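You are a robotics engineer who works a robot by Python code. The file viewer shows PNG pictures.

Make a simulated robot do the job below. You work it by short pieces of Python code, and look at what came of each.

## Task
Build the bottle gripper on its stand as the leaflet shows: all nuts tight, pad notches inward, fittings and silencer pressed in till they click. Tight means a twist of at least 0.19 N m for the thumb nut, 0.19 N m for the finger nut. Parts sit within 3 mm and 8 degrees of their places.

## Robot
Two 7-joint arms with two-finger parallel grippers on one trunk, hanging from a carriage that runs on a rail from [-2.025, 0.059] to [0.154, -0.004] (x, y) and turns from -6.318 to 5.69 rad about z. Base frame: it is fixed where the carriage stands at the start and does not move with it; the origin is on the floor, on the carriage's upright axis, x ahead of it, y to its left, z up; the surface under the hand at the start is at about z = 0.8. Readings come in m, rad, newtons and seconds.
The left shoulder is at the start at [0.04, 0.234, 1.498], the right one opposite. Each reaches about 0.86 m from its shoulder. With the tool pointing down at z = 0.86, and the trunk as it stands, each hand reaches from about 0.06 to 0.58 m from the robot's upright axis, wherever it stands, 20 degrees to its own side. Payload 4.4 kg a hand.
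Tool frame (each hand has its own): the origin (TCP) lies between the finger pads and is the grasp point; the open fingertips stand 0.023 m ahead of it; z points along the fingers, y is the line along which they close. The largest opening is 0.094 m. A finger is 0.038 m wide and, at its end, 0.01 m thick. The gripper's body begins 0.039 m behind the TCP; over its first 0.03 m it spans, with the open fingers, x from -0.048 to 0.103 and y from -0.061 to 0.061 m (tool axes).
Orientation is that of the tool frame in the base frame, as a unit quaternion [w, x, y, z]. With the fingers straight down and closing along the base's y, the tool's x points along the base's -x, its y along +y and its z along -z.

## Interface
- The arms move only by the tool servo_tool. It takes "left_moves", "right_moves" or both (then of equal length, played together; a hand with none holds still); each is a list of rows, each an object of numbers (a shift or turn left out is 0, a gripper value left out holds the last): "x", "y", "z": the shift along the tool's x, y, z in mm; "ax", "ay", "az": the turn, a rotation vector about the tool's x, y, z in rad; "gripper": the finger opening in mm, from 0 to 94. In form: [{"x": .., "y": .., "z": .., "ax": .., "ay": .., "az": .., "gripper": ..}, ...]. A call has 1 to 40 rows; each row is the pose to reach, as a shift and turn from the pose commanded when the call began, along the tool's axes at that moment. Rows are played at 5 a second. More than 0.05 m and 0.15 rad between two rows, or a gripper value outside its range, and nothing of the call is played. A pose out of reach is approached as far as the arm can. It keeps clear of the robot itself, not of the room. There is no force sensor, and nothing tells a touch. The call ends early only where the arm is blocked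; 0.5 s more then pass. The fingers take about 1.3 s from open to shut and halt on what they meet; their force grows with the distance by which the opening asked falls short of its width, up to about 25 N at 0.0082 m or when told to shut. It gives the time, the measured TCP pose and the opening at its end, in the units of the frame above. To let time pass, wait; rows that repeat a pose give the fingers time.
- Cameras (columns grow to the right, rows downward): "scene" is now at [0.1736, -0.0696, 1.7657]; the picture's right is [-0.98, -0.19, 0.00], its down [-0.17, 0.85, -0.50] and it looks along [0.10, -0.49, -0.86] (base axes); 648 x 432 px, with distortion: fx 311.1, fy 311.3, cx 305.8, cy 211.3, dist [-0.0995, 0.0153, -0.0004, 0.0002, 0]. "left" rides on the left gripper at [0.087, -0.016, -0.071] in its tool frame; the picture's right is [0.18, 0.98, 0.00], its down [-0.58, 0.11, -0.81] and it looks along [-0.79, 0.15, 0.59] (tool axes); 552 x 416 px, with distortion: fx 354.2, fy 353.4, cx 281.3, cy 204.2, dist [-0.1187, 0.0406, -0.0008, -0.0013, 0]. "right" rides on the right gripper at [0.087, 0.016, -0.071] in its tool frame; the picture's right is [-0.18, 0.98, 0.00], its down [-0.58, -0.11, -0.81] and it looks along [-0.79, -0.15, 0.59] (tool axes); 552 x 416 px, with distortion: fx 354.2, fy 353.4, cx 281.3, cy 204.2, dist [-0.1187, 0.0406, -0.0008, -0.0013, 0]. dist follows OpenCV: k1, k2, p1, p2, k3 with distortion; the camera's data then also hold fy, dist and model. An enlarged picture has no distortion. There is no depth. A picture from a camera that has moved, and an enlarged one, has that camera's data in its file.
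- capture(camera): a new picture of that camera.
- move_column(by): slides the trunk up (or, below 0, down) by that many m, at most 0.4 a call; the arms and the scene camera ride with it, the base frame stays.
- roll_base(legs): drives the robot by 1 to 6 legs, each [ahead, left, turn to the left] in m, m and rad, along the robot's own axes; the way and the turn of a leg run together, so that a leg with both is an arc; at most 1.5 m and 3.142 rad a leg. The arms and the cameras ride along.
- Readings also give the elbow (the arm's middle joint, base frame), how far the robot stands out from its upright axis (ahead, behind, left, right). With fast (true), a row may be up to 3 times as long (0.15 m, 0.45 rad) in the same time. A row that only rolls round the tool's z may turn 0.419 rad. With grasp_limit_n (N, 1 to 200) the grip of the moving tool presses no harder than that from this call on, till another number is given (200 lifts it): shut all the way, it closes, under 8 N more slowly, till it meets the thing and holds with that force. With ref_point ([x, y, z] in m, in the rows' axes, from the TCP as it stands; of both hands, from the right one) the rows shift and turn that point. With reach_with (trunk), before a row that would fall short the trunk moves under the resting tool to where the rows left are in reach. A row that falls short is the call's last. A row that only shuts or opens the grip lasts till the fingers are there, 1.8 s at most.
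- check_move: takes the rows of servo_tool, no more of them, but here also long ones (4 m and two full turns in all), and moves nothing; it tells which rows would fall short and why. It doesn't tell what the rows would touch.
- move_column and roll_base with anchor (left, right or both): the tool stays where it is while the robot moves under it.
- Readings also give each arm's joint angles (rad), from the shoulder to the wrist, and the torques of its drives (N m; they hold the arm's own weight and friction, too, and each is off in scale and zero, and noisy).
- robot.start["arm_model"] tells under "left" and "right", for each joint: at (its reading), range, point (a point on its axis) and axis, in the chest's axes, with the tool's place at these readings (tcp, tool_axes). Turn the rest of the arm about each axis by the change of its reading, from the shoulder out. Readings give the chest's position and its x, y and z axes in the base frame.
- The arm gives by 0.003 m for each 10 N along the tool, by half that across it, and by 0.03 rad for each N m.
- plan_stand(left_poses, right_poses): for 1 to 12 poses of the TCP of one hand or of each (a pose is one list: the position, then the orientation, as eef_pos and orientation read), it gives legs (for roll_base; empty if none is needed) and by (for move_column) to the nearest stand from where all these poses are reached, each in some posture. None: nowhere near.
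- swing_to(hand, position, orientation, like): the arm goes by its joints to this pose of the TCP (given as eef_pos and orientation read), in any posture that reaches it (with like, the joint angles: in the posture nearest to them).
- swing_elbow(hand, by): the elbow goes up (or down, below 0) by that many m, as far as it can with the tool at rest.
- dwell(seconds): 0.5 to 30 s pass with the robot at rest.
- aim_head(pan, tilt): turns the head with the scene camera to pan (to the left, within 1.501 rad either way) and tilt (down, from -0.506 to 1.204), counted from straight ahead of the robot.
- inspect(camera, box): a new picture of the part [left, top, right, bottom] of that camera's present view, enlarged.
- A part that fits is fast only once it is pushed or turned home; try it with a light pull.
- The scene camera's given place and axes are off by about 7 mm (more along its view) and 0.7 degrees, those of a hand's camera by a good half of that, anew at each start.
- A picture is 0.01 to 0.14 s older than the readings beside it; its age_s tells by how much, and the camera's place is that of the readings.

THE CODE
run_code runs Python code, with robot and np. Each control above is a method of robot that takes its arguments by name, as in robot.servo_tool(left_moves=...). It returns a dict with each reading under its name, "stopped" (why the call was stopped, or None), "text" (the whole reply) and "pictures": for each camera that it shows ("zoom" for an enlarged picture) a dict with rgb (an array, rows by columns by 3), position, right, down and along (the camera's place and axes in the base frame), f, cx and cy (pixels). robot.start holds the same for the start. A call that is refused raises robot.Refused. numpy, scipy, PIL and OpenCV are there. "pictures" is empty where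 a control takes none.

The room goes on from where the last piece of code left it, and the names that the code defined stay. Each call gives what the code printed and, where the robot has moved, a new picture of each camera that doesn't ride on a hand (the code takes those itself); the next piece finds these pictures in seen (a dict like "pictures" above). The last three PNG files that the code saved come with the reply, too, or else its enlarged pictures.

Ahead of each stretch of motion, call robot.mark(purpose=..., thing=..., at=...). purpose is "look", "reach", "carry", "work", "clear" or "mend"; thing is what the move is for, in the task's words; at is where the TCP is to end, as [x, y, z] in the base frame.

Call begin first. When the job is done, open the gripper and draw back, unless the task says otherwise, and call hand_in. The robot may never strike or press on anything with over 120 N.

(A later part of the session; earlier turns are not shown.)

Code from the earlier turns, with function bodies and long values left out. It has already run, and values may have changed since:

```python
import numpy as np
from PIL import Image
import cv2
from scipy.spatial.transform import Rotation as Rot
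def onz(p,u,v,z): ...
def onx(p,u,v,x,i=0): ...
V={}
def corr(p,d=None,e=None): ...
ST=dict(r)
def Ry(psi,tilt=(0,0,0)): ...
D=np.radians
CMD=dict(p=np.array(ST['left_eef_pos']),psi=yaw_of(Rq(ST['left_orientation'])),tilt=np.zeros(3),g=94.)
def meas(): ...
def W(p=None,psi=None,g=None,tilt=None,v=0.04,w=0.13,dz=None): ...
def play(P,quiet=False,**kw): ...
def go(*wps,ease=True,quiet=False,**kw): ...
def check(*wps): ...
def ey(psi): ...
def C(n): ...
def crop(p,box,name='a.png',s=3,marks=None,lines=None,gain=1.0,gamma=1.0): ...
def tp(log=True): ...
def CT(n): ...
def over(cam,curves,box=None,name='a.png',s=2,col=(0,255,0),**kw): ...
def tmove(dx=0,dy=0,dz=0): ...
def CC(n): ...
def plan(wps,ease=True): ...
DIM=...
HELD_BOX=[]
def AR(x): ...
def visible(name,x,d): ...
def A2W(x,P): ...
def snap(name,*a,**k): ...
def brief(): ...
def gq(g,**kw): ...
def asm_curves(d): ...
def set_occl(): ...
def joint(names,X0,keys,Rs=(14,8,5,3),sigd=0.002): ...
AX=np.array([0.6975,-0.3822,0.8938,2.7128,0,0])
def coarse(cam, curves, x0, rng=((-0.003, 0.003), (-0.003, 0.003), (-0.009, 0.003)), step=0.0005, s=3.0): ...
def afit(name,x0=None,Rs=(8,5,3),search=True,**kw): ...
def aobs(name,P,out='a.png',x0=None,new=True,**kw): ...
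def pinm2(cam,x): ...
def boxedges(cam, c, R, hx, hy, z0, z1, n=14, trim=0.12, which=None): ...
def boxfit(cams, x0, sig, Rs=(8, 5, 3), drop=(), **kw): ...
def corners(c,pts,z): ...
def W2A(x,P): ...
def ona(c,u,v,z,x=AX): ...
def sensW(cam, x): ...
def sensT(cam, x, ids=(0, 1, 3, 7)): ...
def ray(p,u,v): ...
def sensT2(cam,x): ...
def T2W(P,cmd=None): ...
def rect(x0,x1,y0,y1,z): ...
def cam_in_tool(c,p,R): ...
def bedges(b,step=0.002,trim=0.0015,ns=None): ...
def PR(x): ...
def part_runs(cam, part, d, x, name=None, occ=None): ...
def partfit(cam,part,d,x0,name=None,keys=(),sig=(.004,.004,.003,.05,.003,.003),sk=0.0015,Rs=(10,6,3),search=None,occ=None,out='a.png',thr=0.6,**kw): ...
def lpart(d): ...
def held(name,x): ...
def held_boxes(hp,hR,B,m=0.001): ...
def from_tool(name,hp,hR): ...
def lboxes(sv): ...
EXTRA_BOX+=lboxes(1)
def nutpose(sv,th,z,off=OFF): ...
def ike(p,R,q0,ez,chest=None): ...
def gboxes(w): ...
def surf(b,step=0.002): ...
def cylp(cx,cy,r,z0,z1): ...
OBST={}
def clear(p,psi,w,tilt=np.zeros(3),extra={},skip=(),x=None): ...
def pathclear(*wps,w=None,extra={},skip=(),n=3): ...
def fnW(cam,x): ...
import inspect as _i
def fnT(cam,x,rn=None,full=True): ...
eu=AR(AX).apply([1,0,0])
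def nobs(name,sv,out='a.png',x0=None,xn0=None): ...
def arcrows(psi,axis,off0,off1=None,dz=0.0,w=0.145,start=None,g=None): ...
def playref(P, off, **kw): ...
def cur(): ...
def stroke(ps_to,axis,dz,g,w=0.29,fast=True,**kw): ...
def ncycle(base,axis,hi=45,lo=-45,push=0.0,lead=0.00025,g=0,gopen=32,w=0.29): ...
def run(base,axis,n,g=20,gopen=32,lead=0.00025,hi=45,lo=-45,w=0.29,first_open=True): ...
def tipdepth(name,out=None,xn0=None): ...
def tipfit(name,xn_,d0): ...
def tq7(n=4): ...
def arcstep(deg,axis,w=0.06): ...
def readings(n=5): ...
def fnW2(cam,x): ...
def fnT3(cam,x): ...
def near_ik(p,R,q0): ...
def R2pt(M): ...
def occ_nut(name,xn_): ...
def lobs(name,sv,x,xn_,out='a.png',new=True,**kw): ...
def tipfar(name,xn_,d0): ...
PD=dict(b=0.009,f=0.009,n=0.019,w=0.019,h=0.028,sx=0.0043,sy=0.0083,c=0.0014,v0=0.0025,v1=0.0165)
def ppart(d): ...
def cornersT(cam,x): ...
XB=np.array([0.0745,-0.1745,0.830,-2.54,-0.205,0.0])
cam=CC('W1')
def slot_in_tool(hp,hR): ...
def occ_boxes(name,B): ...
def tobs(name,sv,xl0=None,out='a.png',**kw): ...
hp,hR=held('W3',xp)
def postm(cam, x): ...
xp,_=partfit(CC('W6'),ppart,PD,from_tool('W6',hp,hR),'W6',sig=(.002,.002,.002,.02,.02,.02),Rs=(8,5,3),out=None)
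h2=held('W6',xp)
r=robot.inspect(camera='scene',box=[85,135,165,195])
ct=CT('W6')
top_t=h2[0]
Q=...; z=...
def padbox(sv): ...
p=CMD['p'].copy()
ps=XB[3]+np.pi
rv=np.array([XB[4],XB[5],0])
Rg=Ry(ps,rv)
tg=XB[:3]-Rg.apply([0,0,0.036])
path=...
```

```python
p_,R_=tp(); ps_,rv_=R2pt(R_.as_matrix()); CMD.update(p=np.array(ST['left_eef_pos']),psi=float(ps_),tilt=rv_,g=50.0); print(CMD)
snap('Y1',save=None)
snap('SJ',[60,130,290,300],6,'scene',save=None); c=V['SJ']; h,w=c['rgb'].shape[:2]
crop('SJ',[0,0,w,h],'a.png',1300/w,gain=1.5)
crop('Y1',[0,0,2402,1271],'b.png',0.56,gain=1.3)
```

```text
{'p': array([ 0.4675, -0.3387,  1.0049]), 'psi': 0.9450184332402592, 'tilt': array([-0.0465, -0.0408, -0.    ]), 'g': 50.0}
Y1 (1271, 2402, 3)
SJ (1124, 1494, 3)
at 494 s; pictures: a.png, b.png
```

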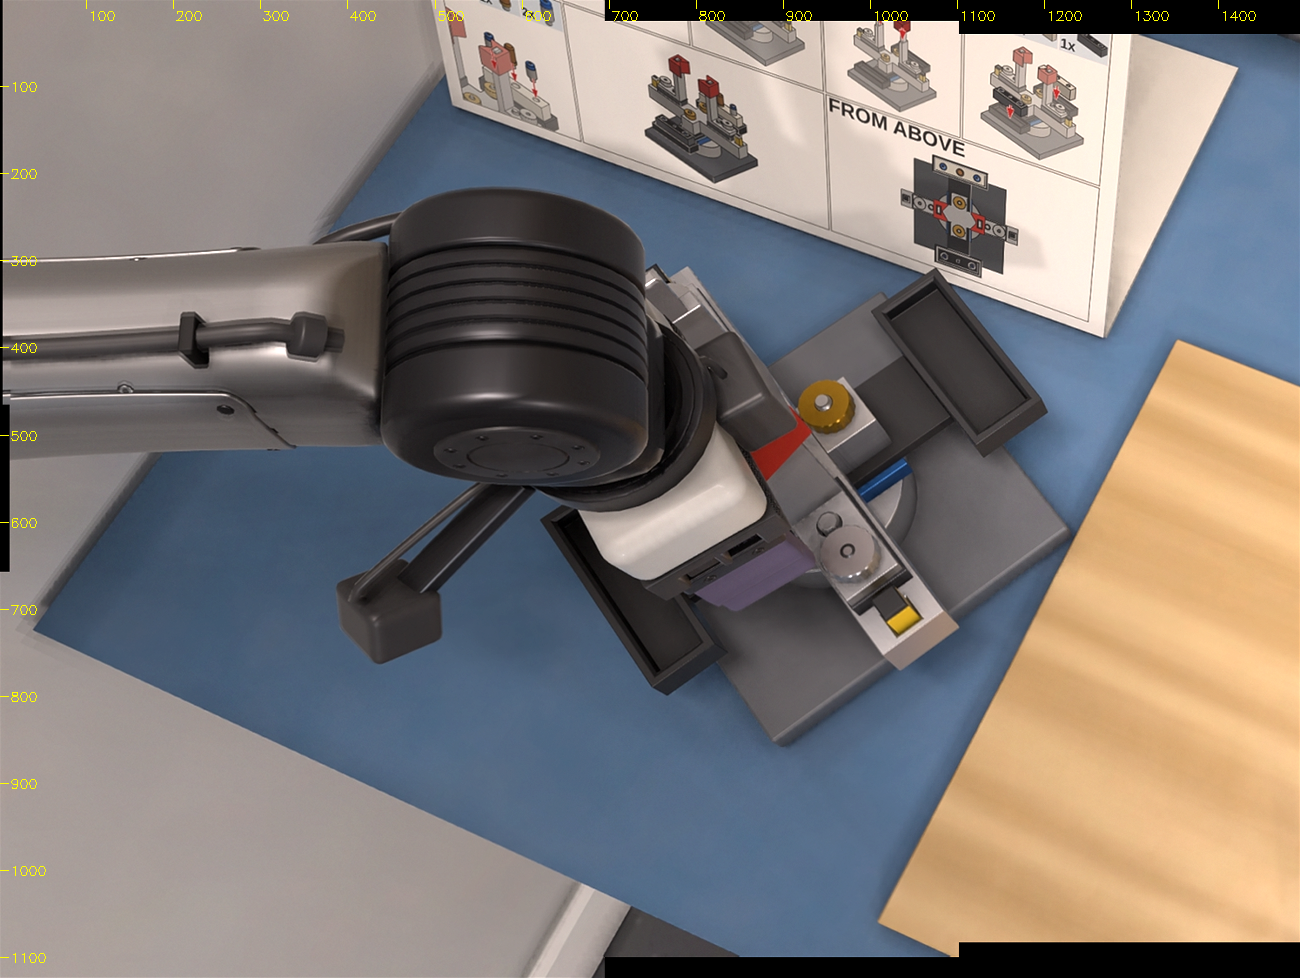

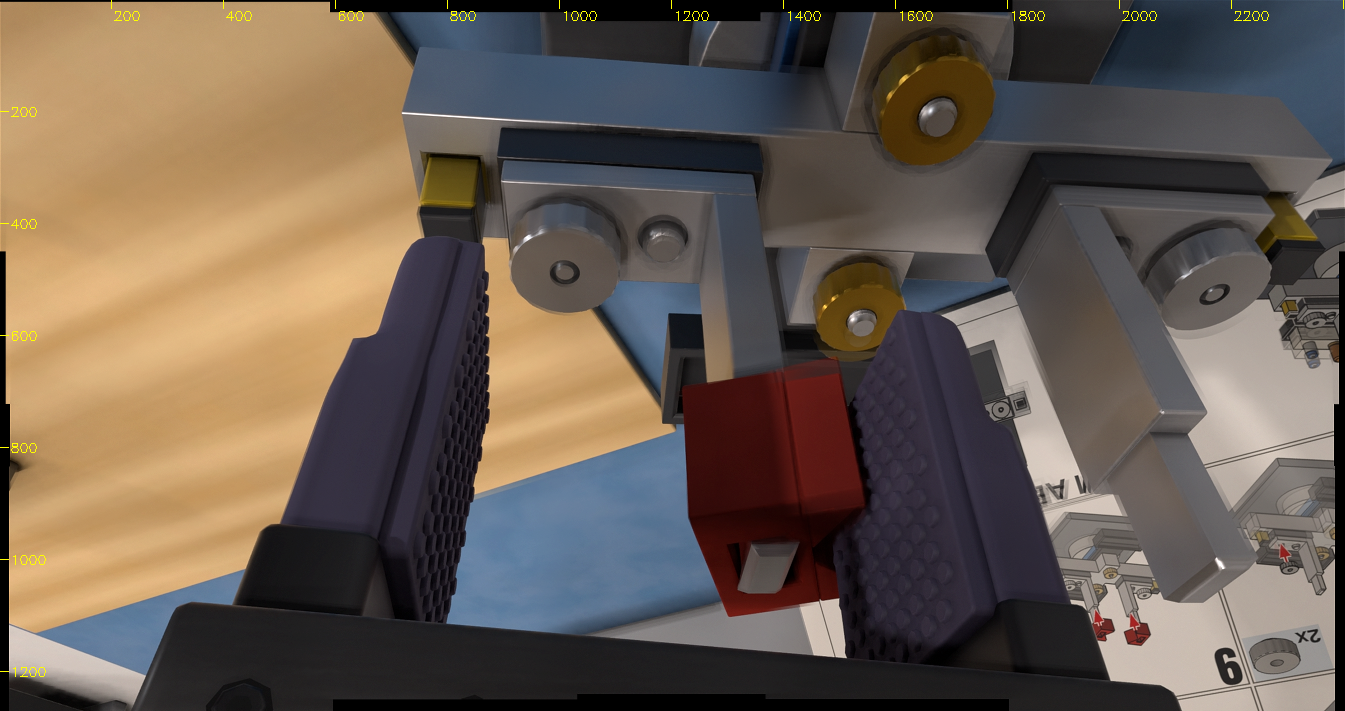

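```python
AX0=AX.copy()
c=C('SJ')
sp=onz(c,1022,692,0.915); tn_=onz(c,945,462,0.911); fn=onz(c,974,631,0.928); print(sp,tn_,fn)
vdir=sp-fn; 
# solve planar pose from three points
Pl=np.array([[0,0.106],[-0.03,0],[0,0.079]]); Pw=np.array([sp[:2],tn_[:2],fn[:2]])
H_=(Pl-Pl.mean(0)).T@(Pw-Pw.mean(0)); ang=np.arctan2(H_[0,1]-H_[1,0],H_[0,0]+H_[1,1]); o=Pw.mean(0)-Rot.from_euler('z',ang).apply([*Pl.mean(0),0])[:2]
x0=np.r_[o,0.8938,ang,0,0]; print(x0,np.degrees(ang))
cam=CC('Y1'); h,w=cam['rgb'].shape[:2]
cs=asm_curves(DIM)
over(cam,[A2W(x0,cs[i][g]) for i,g in visible('Y1',x0,DIM)],box=[0,0,w,h],s=0.56,gain=1.3,name='a.png')
over(c,[A2W(x0,q) for q in cs],box=[550,250,1300,900],s=1.6,gain=1.4,name='b.png')
r=robot.capture(camera='scene'); print(r['text'][:1200])
```

```text
[ 0.4165 -0.3358  0.915 ] [ 0.4932 -0.4136  0.911 ] [ 0.4403 -0.3491  0.928 ]
[ 0.5085 -0.388   0.8938  1.0527  0.      0.    ] 60.314942059383135
taken
at 498 s; pictures: a.png, b.png
```

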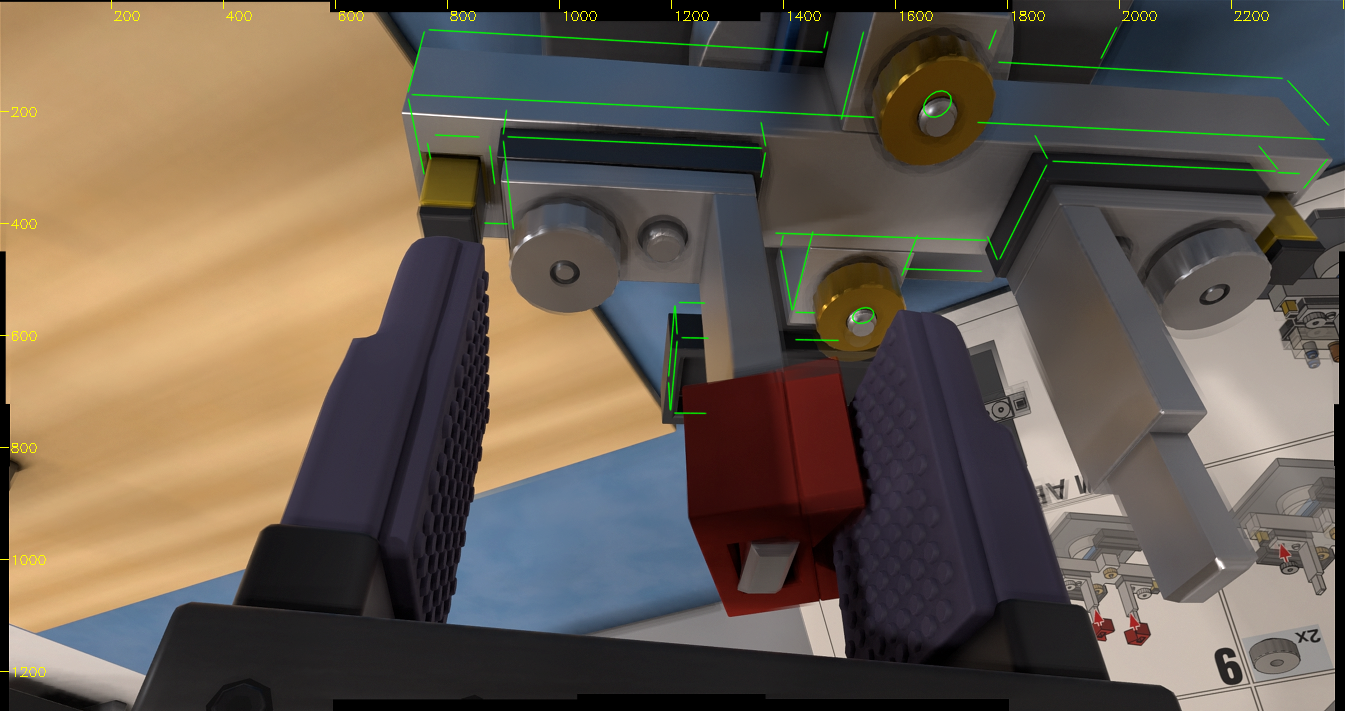

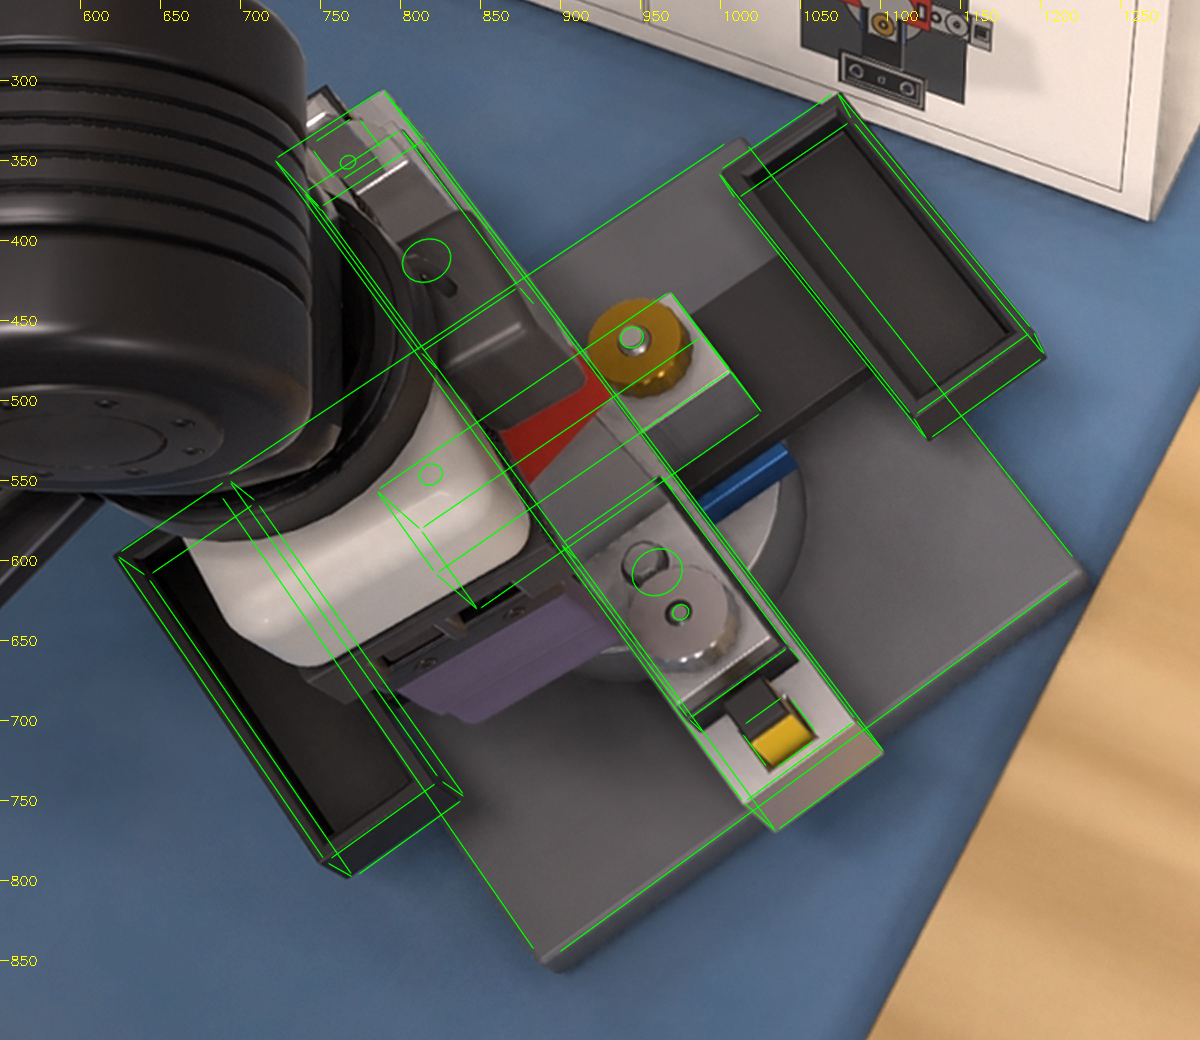

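```python
AX[:]=x0
Rt=Ry(CMD['psi'],CMD['tilt'])
tg=CMD['p']+0.012*ey(CMD['psi'])
robot.mark(purpose='mend',thing='stand',at=[float(a) for a in tg])
go(W(tg,g=62,tilt=np.zeros(3),v=0.004,w=0.02))
print(ST['robot x, y, heading'],ST['chest position'])
snap('Y2',save=None); cam=CC('Y2')
xx=AX.copy(); xx[:3]+=coarse(cam,[A2W(xx,cs[i][g]) for i,g in visible('Y2',xx,DIM)],xx,rng=((-.007,.007),(-.007,.007),(-.004,.004)),step=0.0007)
x=afit('Y2',xx,Rs=(12,8,5,3),search=False,sig=(.005,.005,.005,.03,.01,.01),out='a.png',gain=1.3)
print(np.degrees(x[3]),clear(CMD['p'],CMD['psi'],0.062,x=x)[:4])
```

```text
t=499.2 pos=[ 0.4721 -0.3407  1.0019] err_mm=[-5.12  4.98 -3.01] psi=54.1 dpsi=-0.74 tilt=[0.0052 0.007 ] w=0.0624
   q=[-0.295, 1.293, -0.321, 2.295, 0.948, -1.314, 0.367] tau=[6.54, 19.97, 8.0, 4.66, 0.12, -0.01, -0.11] stop=None
[0.1449, -0.0031, -1.769] [0.1488, -0.004, 1.3792]
Y2 (1271, 2402, 3)
fit [ 0.5123 -0.3912  0.8983  1.0688  0.0013 -0.0104] sd [0.02 0.03 0.05 0.27 0.47 0.53] {'inl': 406, 'n': 546, 'med': 0.46569620566430925}
61.23847613795341 [(np.float64(-0.2), 'tip+1', 'pad+1'), (np.float64(-0.1), 'fin+1', 'pad+1'), (np.float64(12.8), 'tip+1', 'post+1'), (np.float64(13.5), 'tip+1', 'tenon+1')]
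at 499 s; pictures: scene, a.png
```

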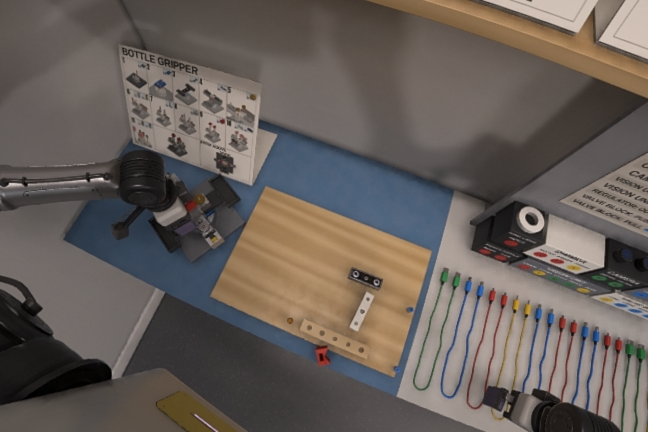

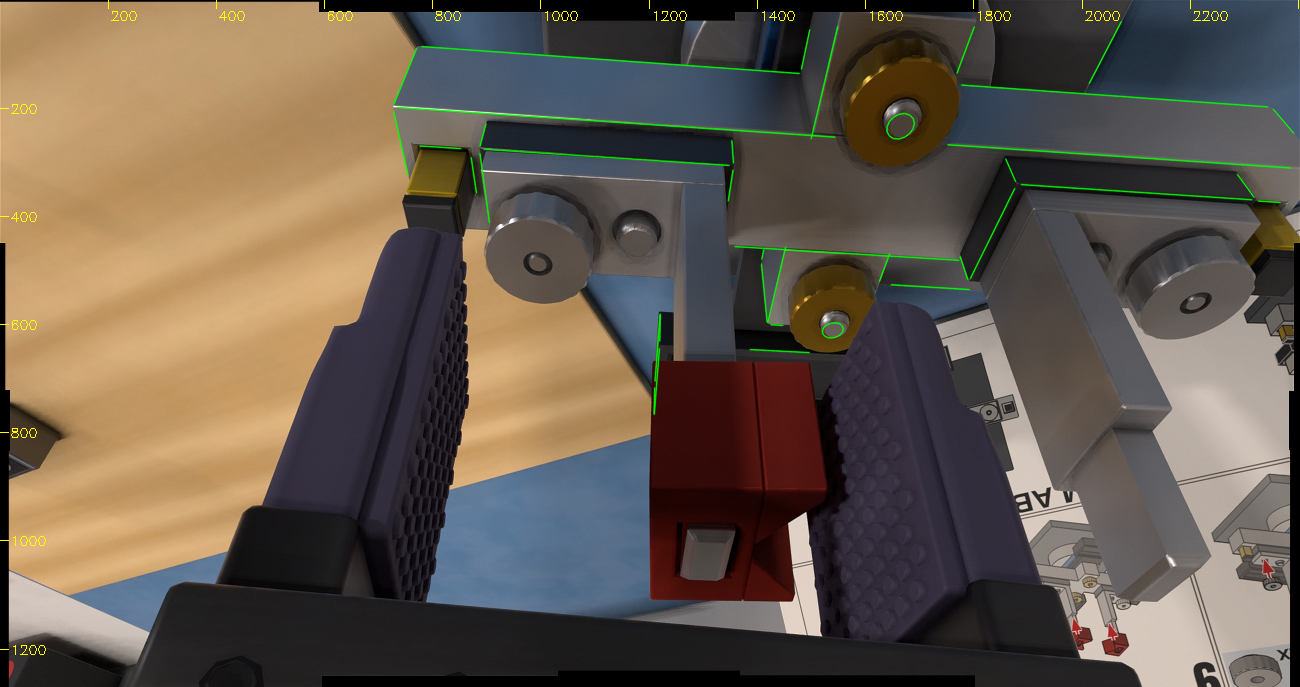

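```python
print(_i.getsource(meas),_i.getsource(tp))
p_,R_=tp(); ps_,rv_=R2pt(R_.as_matrix()); print(p_,np.degrees(ps_),rv_, ST['left_eef_pos'])
dsync=np.array(p_)-CMD['p']
CMD.update(p=np.array(p_),psi=float(ps_),tilt=rv_)
AX[:]=[x[0]+dsync[0],x[1]+dsync[1],0.8938,x[3]-D(0.74),0,0]; print(AX,np.degrees(AX[3]))
def minclear(*wps,w=None,extra={},skip=(),n=4,start=0):
    P=plan(wps); P=np.vstack([cur(),P]); res=[]
    for i in range(start,len(P)-1):
        for f in np.arange(1,n+1)/n:
            k=P[i]*(1-f)+P[i+1]*f
            if np.linalg.norm(k[:2]-AX[:2])>0.3: continue
            res.append((clear(k[:3],k[3],w if w else max(P[i+1][7],P[i][7])/1000,k[4:7],extra,skip)[0],i,k[:3].round(3).tolist()))
    return sorted(res)[0] if res else ((999,'',''),0,[])
def sgo(*wps,need=4.0,w=None,extra={},skip=(),start=0,quiet=False):
    m=minclear(*wps,w=w,extra=extra,skip=skip,start=start); print('least clearance',m)
    if m[0][0]<need: raise RuntimeError('too close, not moved')
    return go(*wps,quiet=quiet)
p=CMD['p'].copy(); e=ey(CMD['psi'])
robot.mark(purpose='mend',thing='stand',at=[float(a) for a in p+0.012*e+[0,0,0.05]])
sgo(W(p+0.012*e,tilt=np.zeros(3),v=0.008),need=-1.0,quiet=True)
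print(clear(CMD['p'],CMD['psi'],0.062)[:3])
sgo(W(dz=0.05,v=0.02),need=5)
s,x=aobs('Y3',[0,0,0],out='a.png')
```

```text
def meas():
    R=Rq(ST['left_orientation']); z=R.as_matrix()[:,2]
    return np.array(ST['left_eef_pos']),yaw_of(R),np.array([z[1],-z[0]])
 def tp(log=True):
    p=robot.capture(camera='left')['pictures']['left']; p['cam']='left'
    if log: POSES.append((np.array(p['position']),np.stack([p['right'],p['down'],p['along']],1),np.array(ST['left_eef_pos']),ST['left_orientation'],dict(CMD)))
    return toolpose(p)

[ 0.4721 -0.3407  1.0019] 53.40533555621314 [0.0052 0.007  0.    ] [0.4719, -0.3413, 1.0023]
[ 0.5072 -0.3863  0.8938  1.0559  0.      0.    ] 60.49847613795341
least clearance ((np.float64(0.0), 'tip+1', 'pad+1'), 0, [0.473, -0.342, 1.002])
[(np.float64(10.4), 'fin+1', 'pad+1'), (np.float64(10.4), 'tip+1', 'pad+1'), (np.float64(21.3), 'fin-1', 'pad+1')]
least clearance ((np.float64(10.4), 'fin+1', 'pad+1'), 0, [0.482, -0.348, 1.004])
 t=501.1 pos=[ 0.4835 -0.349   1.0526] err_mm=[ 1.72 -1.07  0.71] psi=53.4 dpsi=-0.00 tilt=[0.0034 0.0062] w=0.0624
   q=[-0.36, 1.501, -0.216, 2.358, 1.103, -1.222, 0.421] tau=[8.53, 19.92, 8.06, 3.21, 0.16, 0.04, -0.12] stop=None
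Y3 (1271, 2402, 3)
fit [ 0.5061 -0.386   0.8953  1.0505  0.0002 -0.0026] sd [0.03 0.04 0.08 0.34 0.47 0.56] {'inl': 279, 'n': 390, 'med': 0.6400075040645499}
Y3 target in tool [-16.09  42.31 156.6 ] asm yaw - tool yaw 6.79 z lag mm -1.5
at 501 s; pictures: scene, a.png
```

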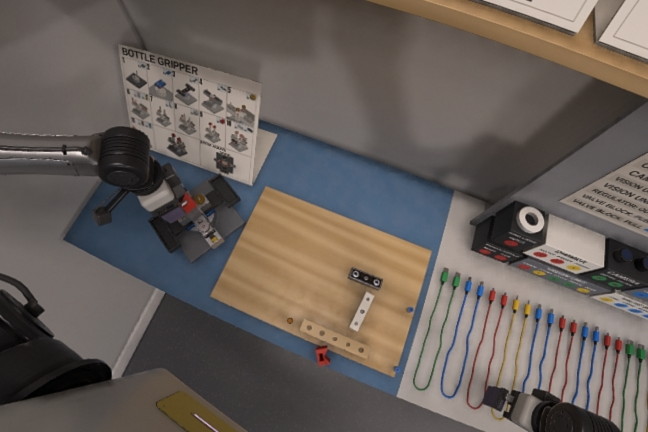

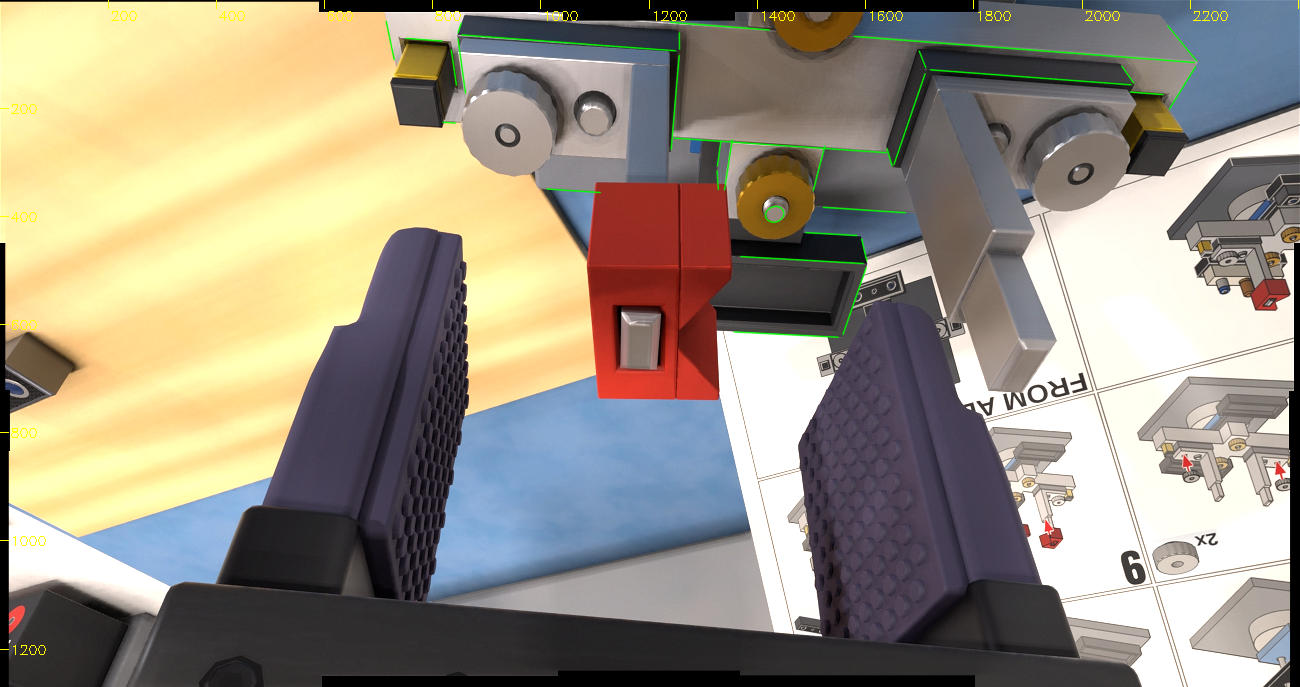

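```python
snap('SK',[95,150,430,385],6,'scene',save=None)
A=V['SI']['rgb']; B=V['SK']['rgb']; print(A.shape,B.shape,C('SI')['position'],C('SK')['position'])
ga=cv2.cvtColor(A,cv2.COLOR_RGB2GRAY).astype(np.float32); gb=cv2.cvtColor(B,cv2.COLOR_RGB2GRAY).astype(np.float32)
for nm,(u,v) in dict(camblock=(1740,800),manifold=(1720,1000),silencer=(1275,1055),rack=(1550,1170),padB=(1475,1285),fitA=(2010,990),fitB=(1935,1370),boardcorner=(1130,255),leaflet=(850,100),tablecorner=(830,900)).items():
    T=ga[v-50:v+50,u-50:u+50]; S_=gb[max(0,v-80):v+80,u-80:u+80]; m=cv2.matchTemplate(S_,T,cv2.TM_CCOEFF_NORMED); i=np.unravel_index(m.argmax(),m.shape); print(nm,i[1]-30,i[0]-(v-50-max(0,v-80)),round(float(m.max()),2))
c=C('SK'); crop('SK',[300,0,1400,950],'a.png',1.1,gain=1.3)
```

```text
SK (1528, 2176, 3)
(1528, 2176, 3) (1528, 2176, 3) [ 0.1385 -0.2213  1.6236] [ 0.1387 -0.2213  1.6248]
camblock 5 4 0.99
manifold 5 4 1.0
silencer 9 6 1.0
rack 10 7 0.98
padB 4 3 0.93
fitA 10 8 0.99
fitB 10 8 0.92
boardcorner 10 5 1.0
leaflet 1 2 0.98
tablecorner 10 5 1.0
at 501 s; pictures: a.png
```

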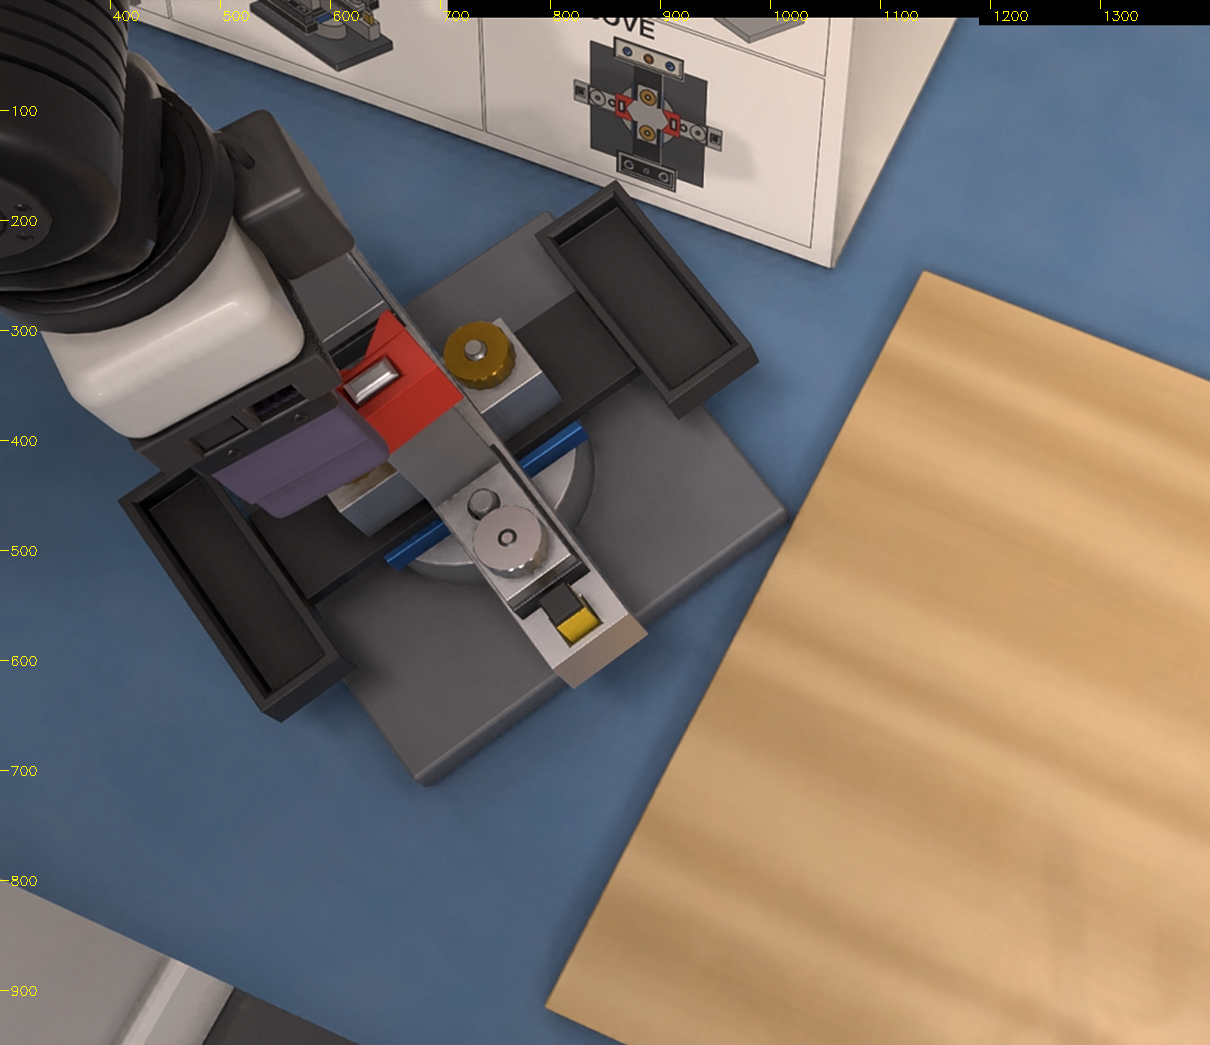

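```python
c=C('SK')
print('leaflet edge',onz(c,1057,243,0.801).round(3),onz(c,560,62,0.801).round(3),'board corner',onz(c,1140,246,0.808).round(3))
cq=CC('Q3'); print('wall',[onz(cq,*q,0.801).round(3) for q in [(2060,40),(1960,490),(1915,690)]])
AX[:]=[0.5066,-0.3862,0.8938,1.052,0,0]
UG=-0.0953; HV=-0.0008
def traypose(x,z=None):
    p=A2W(x,[UG,HV,-0.0052]); 
    if z is not None: p[2]=z
    return p,x[3]-np.pi/2
tg,ps=traypose(AX); print(tg,np.degrees(ps))
OBST['web']=surf(((-0.076,0.076),(-0.022,0.022),(-0.0375,-0.030)),0.003)
print(clear(tg,ps,0.050)[:6])
def dragpose(s): 
    f=1-(1-s)**1.15; return np.r_[AX[:2]+(AX0[:2]-AX[:2])*s,0.8938,AX[3]+(AX0[3]-AX[3])*f,0,0]
for s in np.linspace(0,1,6):
    x_=dragpose(s); Cn=A2W(x_,[[a*0.09,b*0.09,0] for a in(1,-1) for b in(1,-1)]+[[-0.115,0.048,0],[-0.115,-0.048,0]]); print(round(s,1),traypose(x_)[0].round(3),round(np.degrees(x_[3])),'x',Cn[:,0].min().round(3),Cn[:,0].max().round(3),'ymin',Cn[:,1].min().round(3))
app=[W([tg[0],tg[1]+0.01,1.045],psi=ps+D(12),g=52,v=0.03),W([tg[0],tg[1],1.0],psi=ps,v=0.035),W([tg[0],tg[1],0.915],v=0.03)]
print(minclear(*app))
check(*app,W(tg),*[W(traypose(dragpose(s))[0],psi=traypose(dragpose(s))[1]) for s in np.linspace(0.1,1,10)])
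```

```text
leaflet edge [ 0.419 -0.535  0.801] [ 0.694 -0.536  0.801] board corner [ 0.378 -0.545  0.808]
wall [array([ 0.84 , -0.365,  0.801]), array([ 0.839, -0.448,  0.801]), array([ 0.839, -0.505,  0.801])]
[ 0.46   -0.4694  0.8886] -29.724839952237392
[(np.float64(1.8), 'tip-1', 'web'), (np.float64(5.2), 'tip-1', 'ktray'), (np.float64(5.3), 'tip+1', 'ktray'), (np.float64(8.0), 'mnt-1', 'tnut-1'), (np.float64(9.4), 'fin+1', 'ktray'), (np.float64(9.4), 'fin-1', 'ktray')]
0.0 [ 0.46  -0.469  0.889] 60 x 0.384 0.629 ymin -0.51
0.2 [ 0.532 -0.48   0.889] 82 x 0.443 0.647 ymin -0.506
0.4 [ 0.604 -0.477  0.889] 103 x 0.476 0.69 ymin -0.507
0.6 [ 0.673 -0.464  0.889] 122 x 0.497 0.745 ymin -0.508
0.8 [ 0.733 -0.443  0.889] 140 x 0.533 0.786 ymin -0.51
1.0 [ 0.785 -0.421  0.889] 155 x 0.578 0.822 ymin -0.501
((np.float64(11.6), 'fin-1', 'tnut-1'), 15, [0.46, -0.469, 0.915])
29 every row is in reach
at 501 s; pictures: scene
```

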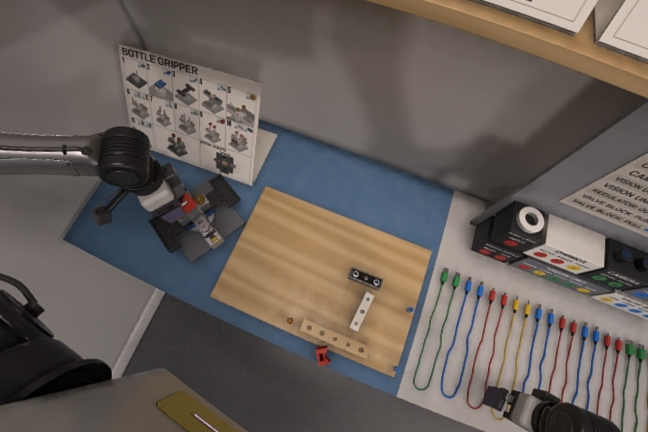

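```python
r=robot.inspect(camera='scene',box=[60,215,200,385]); z=r['pictures']['zoom']; Image.fromarray(z['rgb']).resize((z['rgb'].shape[1]*2,z['rgb'].shape[0]*2),Image.BICUBIC).save('a.png'); print(z['rgb'].shape); ZW=z
crop('U6',[300,300,1300,1200],'b.png',1.0,gain=1.2)
```

```text
(436, 648, 3)
at 501 s; pictures: a.png, b.png
```

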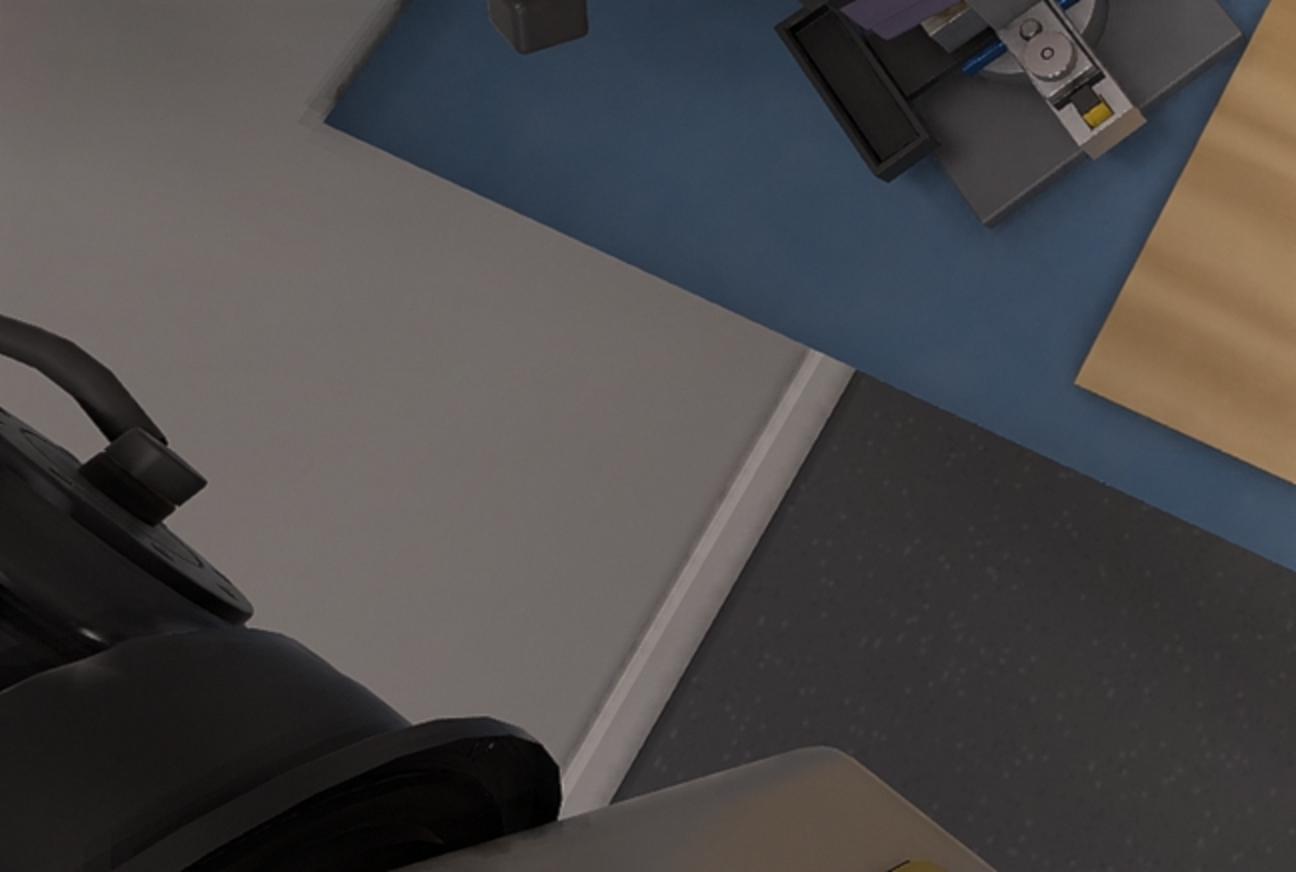

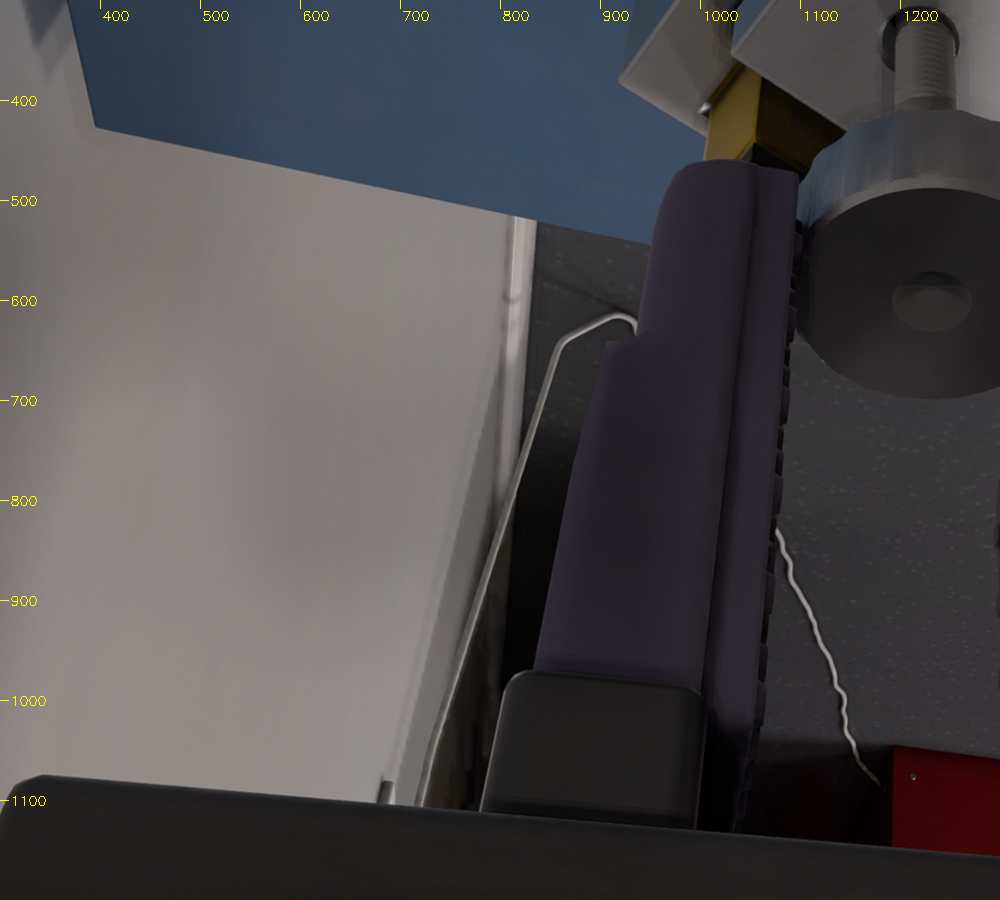

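```python
z=corr(dict(ZW,cam='scene')) if False else ZW
for q in [(855/2,372/2),(612/2,800/2)]: print('floor',onz(z,*q,0.0).round(3))
for q in [(808/2,351/2),(562/2,770/2)]: print('top outer',[onz(z,*q,h).round(3)[0] for h in (0.06,0.08,0.1)])
for q in [(824/2,356/2),(566/2,795/2)]: print('top inner',[onz(z,*q,h).round(3)[0] for h in (0.06,0.08,0.1)])
print('table corner',onz(z,324/2,122/2,0.801).round(3), onz(CC('U6'),395,427,0.801).round(3))
cu=CC('U6'); print(onz(cu,837,520,0).round(3),[onz(cu,812,516,h).round(3) for h in (0.06,0.1)])
```

```text
floor [ 0.892 -0.123  0.   ]
floor [0.909 0.326 0.   ]
top outer [np.float64(0.922), np.float64(0.912), np.float64(0.902)]
top outer [np.float64(0.941), np.float64(0.93), np.float64(0.92)]
top inner [np.float64(0.903), np.float64(0.894), np.float64(0.884)]
top inner [np.float64(0.925), np.float64(0.915), np.float64(0.905)]
table corner [ 0.894 -0.186  0.801] [ 0.87  -0.18   0.801]
[0.889 0.531 0.   ] [array([0.902, 0.479, 0.06 ]), array([0.896, 0.444, 0.1  ])]
at 501 s; pictures: none, as the robot has not moved
```

```python
c=C('SJ')
for q in [(40,724),(180,520),(370,255),(505,70)]: print('scene',onz(c,*q,0.801).round(3))
for n,pts in (('U6',[(395,427),(368,300),(305,20)]),('S3',[(2075,428),(2200,10)]),('Q6',[(2120,10),(1905,850)]),('R8',[(2070,10),(1830,900)])):
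    print(n,[onz(CC(n),*q,0.801).round(3) for q in pts])
ims=[crop(n,[1700,0,2402,1000],None,0.6,gain=1.3) for n in ('Q3','S3','R8')]
Image.fromarray(np.hstack(ims)).save('a.png')
```

```text
scene [ 0.867 -0.181  0.801]
scene [ 0.869 -0.287  0.801]
scene [ 0.867 -0.44   0.801]
scene [ 0.865 -0.558  0.801]
U6 [array([ 0.87 , -0.18 ,  0.801]), array([ 0.869, -0.208,  0.801]), array([ 0.868, -0.258,  0.801])]
S3 [array([ 0.865, -0.181,  0.801]), array([ 0.775, -0.18 ,  0.801])]
Q6 [array([ 0.862, -0.379,  0.801]), array([ 0.859, -0.613,  0.801])]
R8 [array([ 0.865, -0.302,  0.801]), array([ 0.853, -0.524,  0.801])]
at 501 s; pictures: a.png
```

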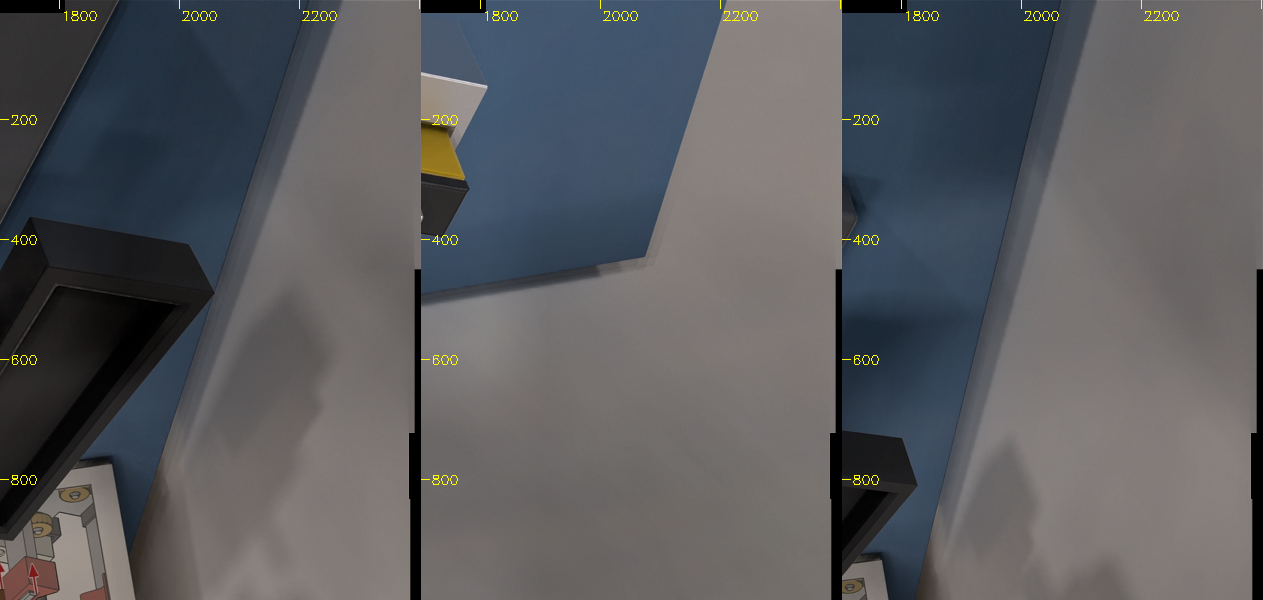

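```python
robot.mark(purpose='mend',thing='stand',at=[float(a) for a in tg])
sgo(*app,need=8); print(ST['left_elbow'])
s,x=aobs('Y4',[UG,HV,-0.020],out='a.png')
```

```text
least clearance ((np.float64(11.6), 'fin-1', 'tnut-1'), 15, [0.46, -0.469, 0.915])
 t=504.7 pos=[ 0.4611 -0.4694  0.9152] err_mm=[1.07 0.   0.19] psi=-29.7 dpsi=0.08 tilt=[0.0021 0.0012] w=0.0525
   q=[0.227, 0.988, -0.674, 1.766, 0.922, -1.347, -1.356] tau=[13.74, 18.61, 9.14, 5.85, -0.05, 0.06, 0.0] stop=None
[0.6534, -0.2198, 1.1683]
Y4 (1271, 2402, 3)
fit [ 0.5053 -0.3866  0.8947  1.0531 -0.001  -0.0015] sd [0.02 0.03 0.05 0.36 0.6  0.58] {'inl': 158, 'n': 260, 'med': 0.7855609468691438}
Y4 target in tool [-0.78  0.95 40.26] asm yaw - tool yaw 0.07 z lag mm -0.9
at 505 s; pictures: scene, a.png
```

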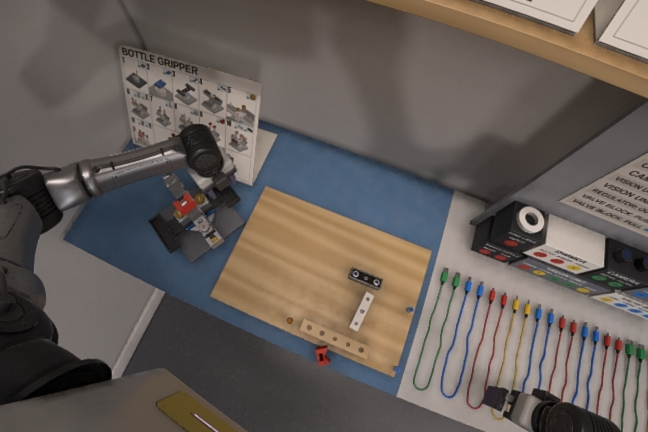

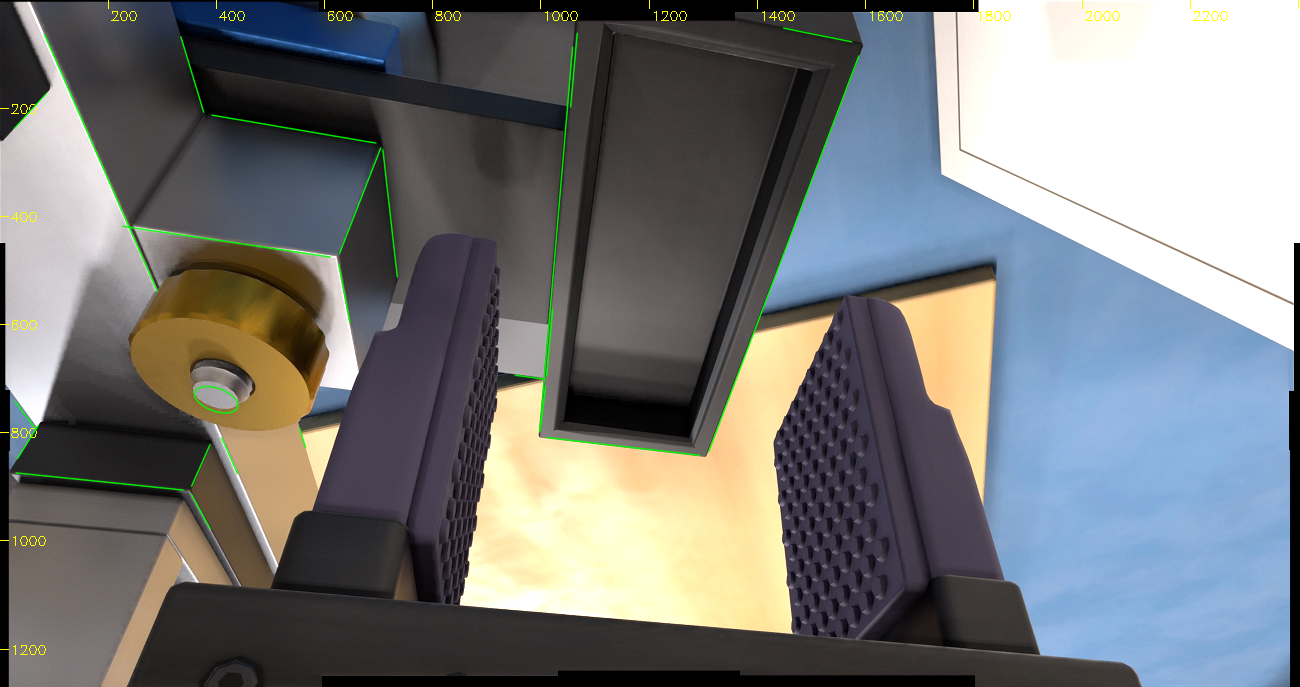

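```python
AX[:]=[x[0],x[1],0.8938,x[3],0,0]
sgo(W(tmove(s[0]*0.5,s[1]*0.8,s[2]-0.0148),v=0.02),need=1.0,quiet=True); brief(); T0=np.array(ST['left_joint torques'])
gq(0); brief()
AXS=AX.copy(); AXT=AX0.copy(); AXT[0]-=0.010
rel_p=W2A(AXS,CMD['p']); rel_a=CMD['psi']-AXS[3]
def dragpose(s): 
    f=1-(1-s)**1.15; return np.r_[AXS[:2]+(AXT[:2]-AXS[:2])*s,0.8938,AXS[3]+(AXT[3]-AXS[3])*f,0,0]
def drag(s0,s1,n):
    u=np.arange(1,n+1)/n; u=u*u*(3-2*u)*0.5+u*0.5
    P=[np.r_[A2W(dragpose(s),rel_p),dragpose(s)[3]+rel_a,0,0,0,CMD['g']] for s in s0+(s1-s0)*u]
    play(np.array(P),False)
robot.mark(purpose='mend',thing='stand',at=[float(a) for a in A2W(AXT,rel_p)])
drag(0,0.12,7); print(np.array(ST['left_joint torques'])-T0)
s,x=aobs('Y5',[UG,HV,-0.020],out='a.png',x0=dragpose(0.12))
```

```text
least clearance ((np.float64(2.7), 'tip-1', 'web'), 1, [0.459, -0.47, 0.89])
  t=505.6 psi=-30 w=0.0525 q7=-1.377 tau7=-0.02 tau=[14.12, 17.57, 8.59, 5.26]
  t=506.9 psi=-30 w=0.0395 q7=-1.375 tau7=-0.13 tau=[13.86, 17.89, 8.77, 5.0]
 t=508.8 pos=[ 0.4876 -0.479   0.8892] err_mm=[-13.49  -1.53  -0.36] psi=-16.7 dpsi=-2.06 tilt=[-0.0009  0.0313] w=0.0432
   q=[0.182, 0.967, -0.613, 1.641, 0.948, -1.272, -1.299] tau=[7.95, 35.63, 10.06, -4.75, -2.67, -2.53, 1.4] stop=None
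[ -6.17  18.06   1.47 -10.01  -2.65  -2.51   1.42]
Y5 (1271, 2402, 3)
fit [ 0.525  -0.3883  0.8973  1.2707  0.001  -0.0005] sd [0.06 0.03 0.05 0.62 0.74 0.78] {'inl': 63, 'n': 218, 'med': 0.9519633357402038}
Y5 target in tool [-2.74  2.92 12.39] asm yaw - tool yaw -0.47 z lag mm -3.5
at 509 s; pictures: scene, a.png
```

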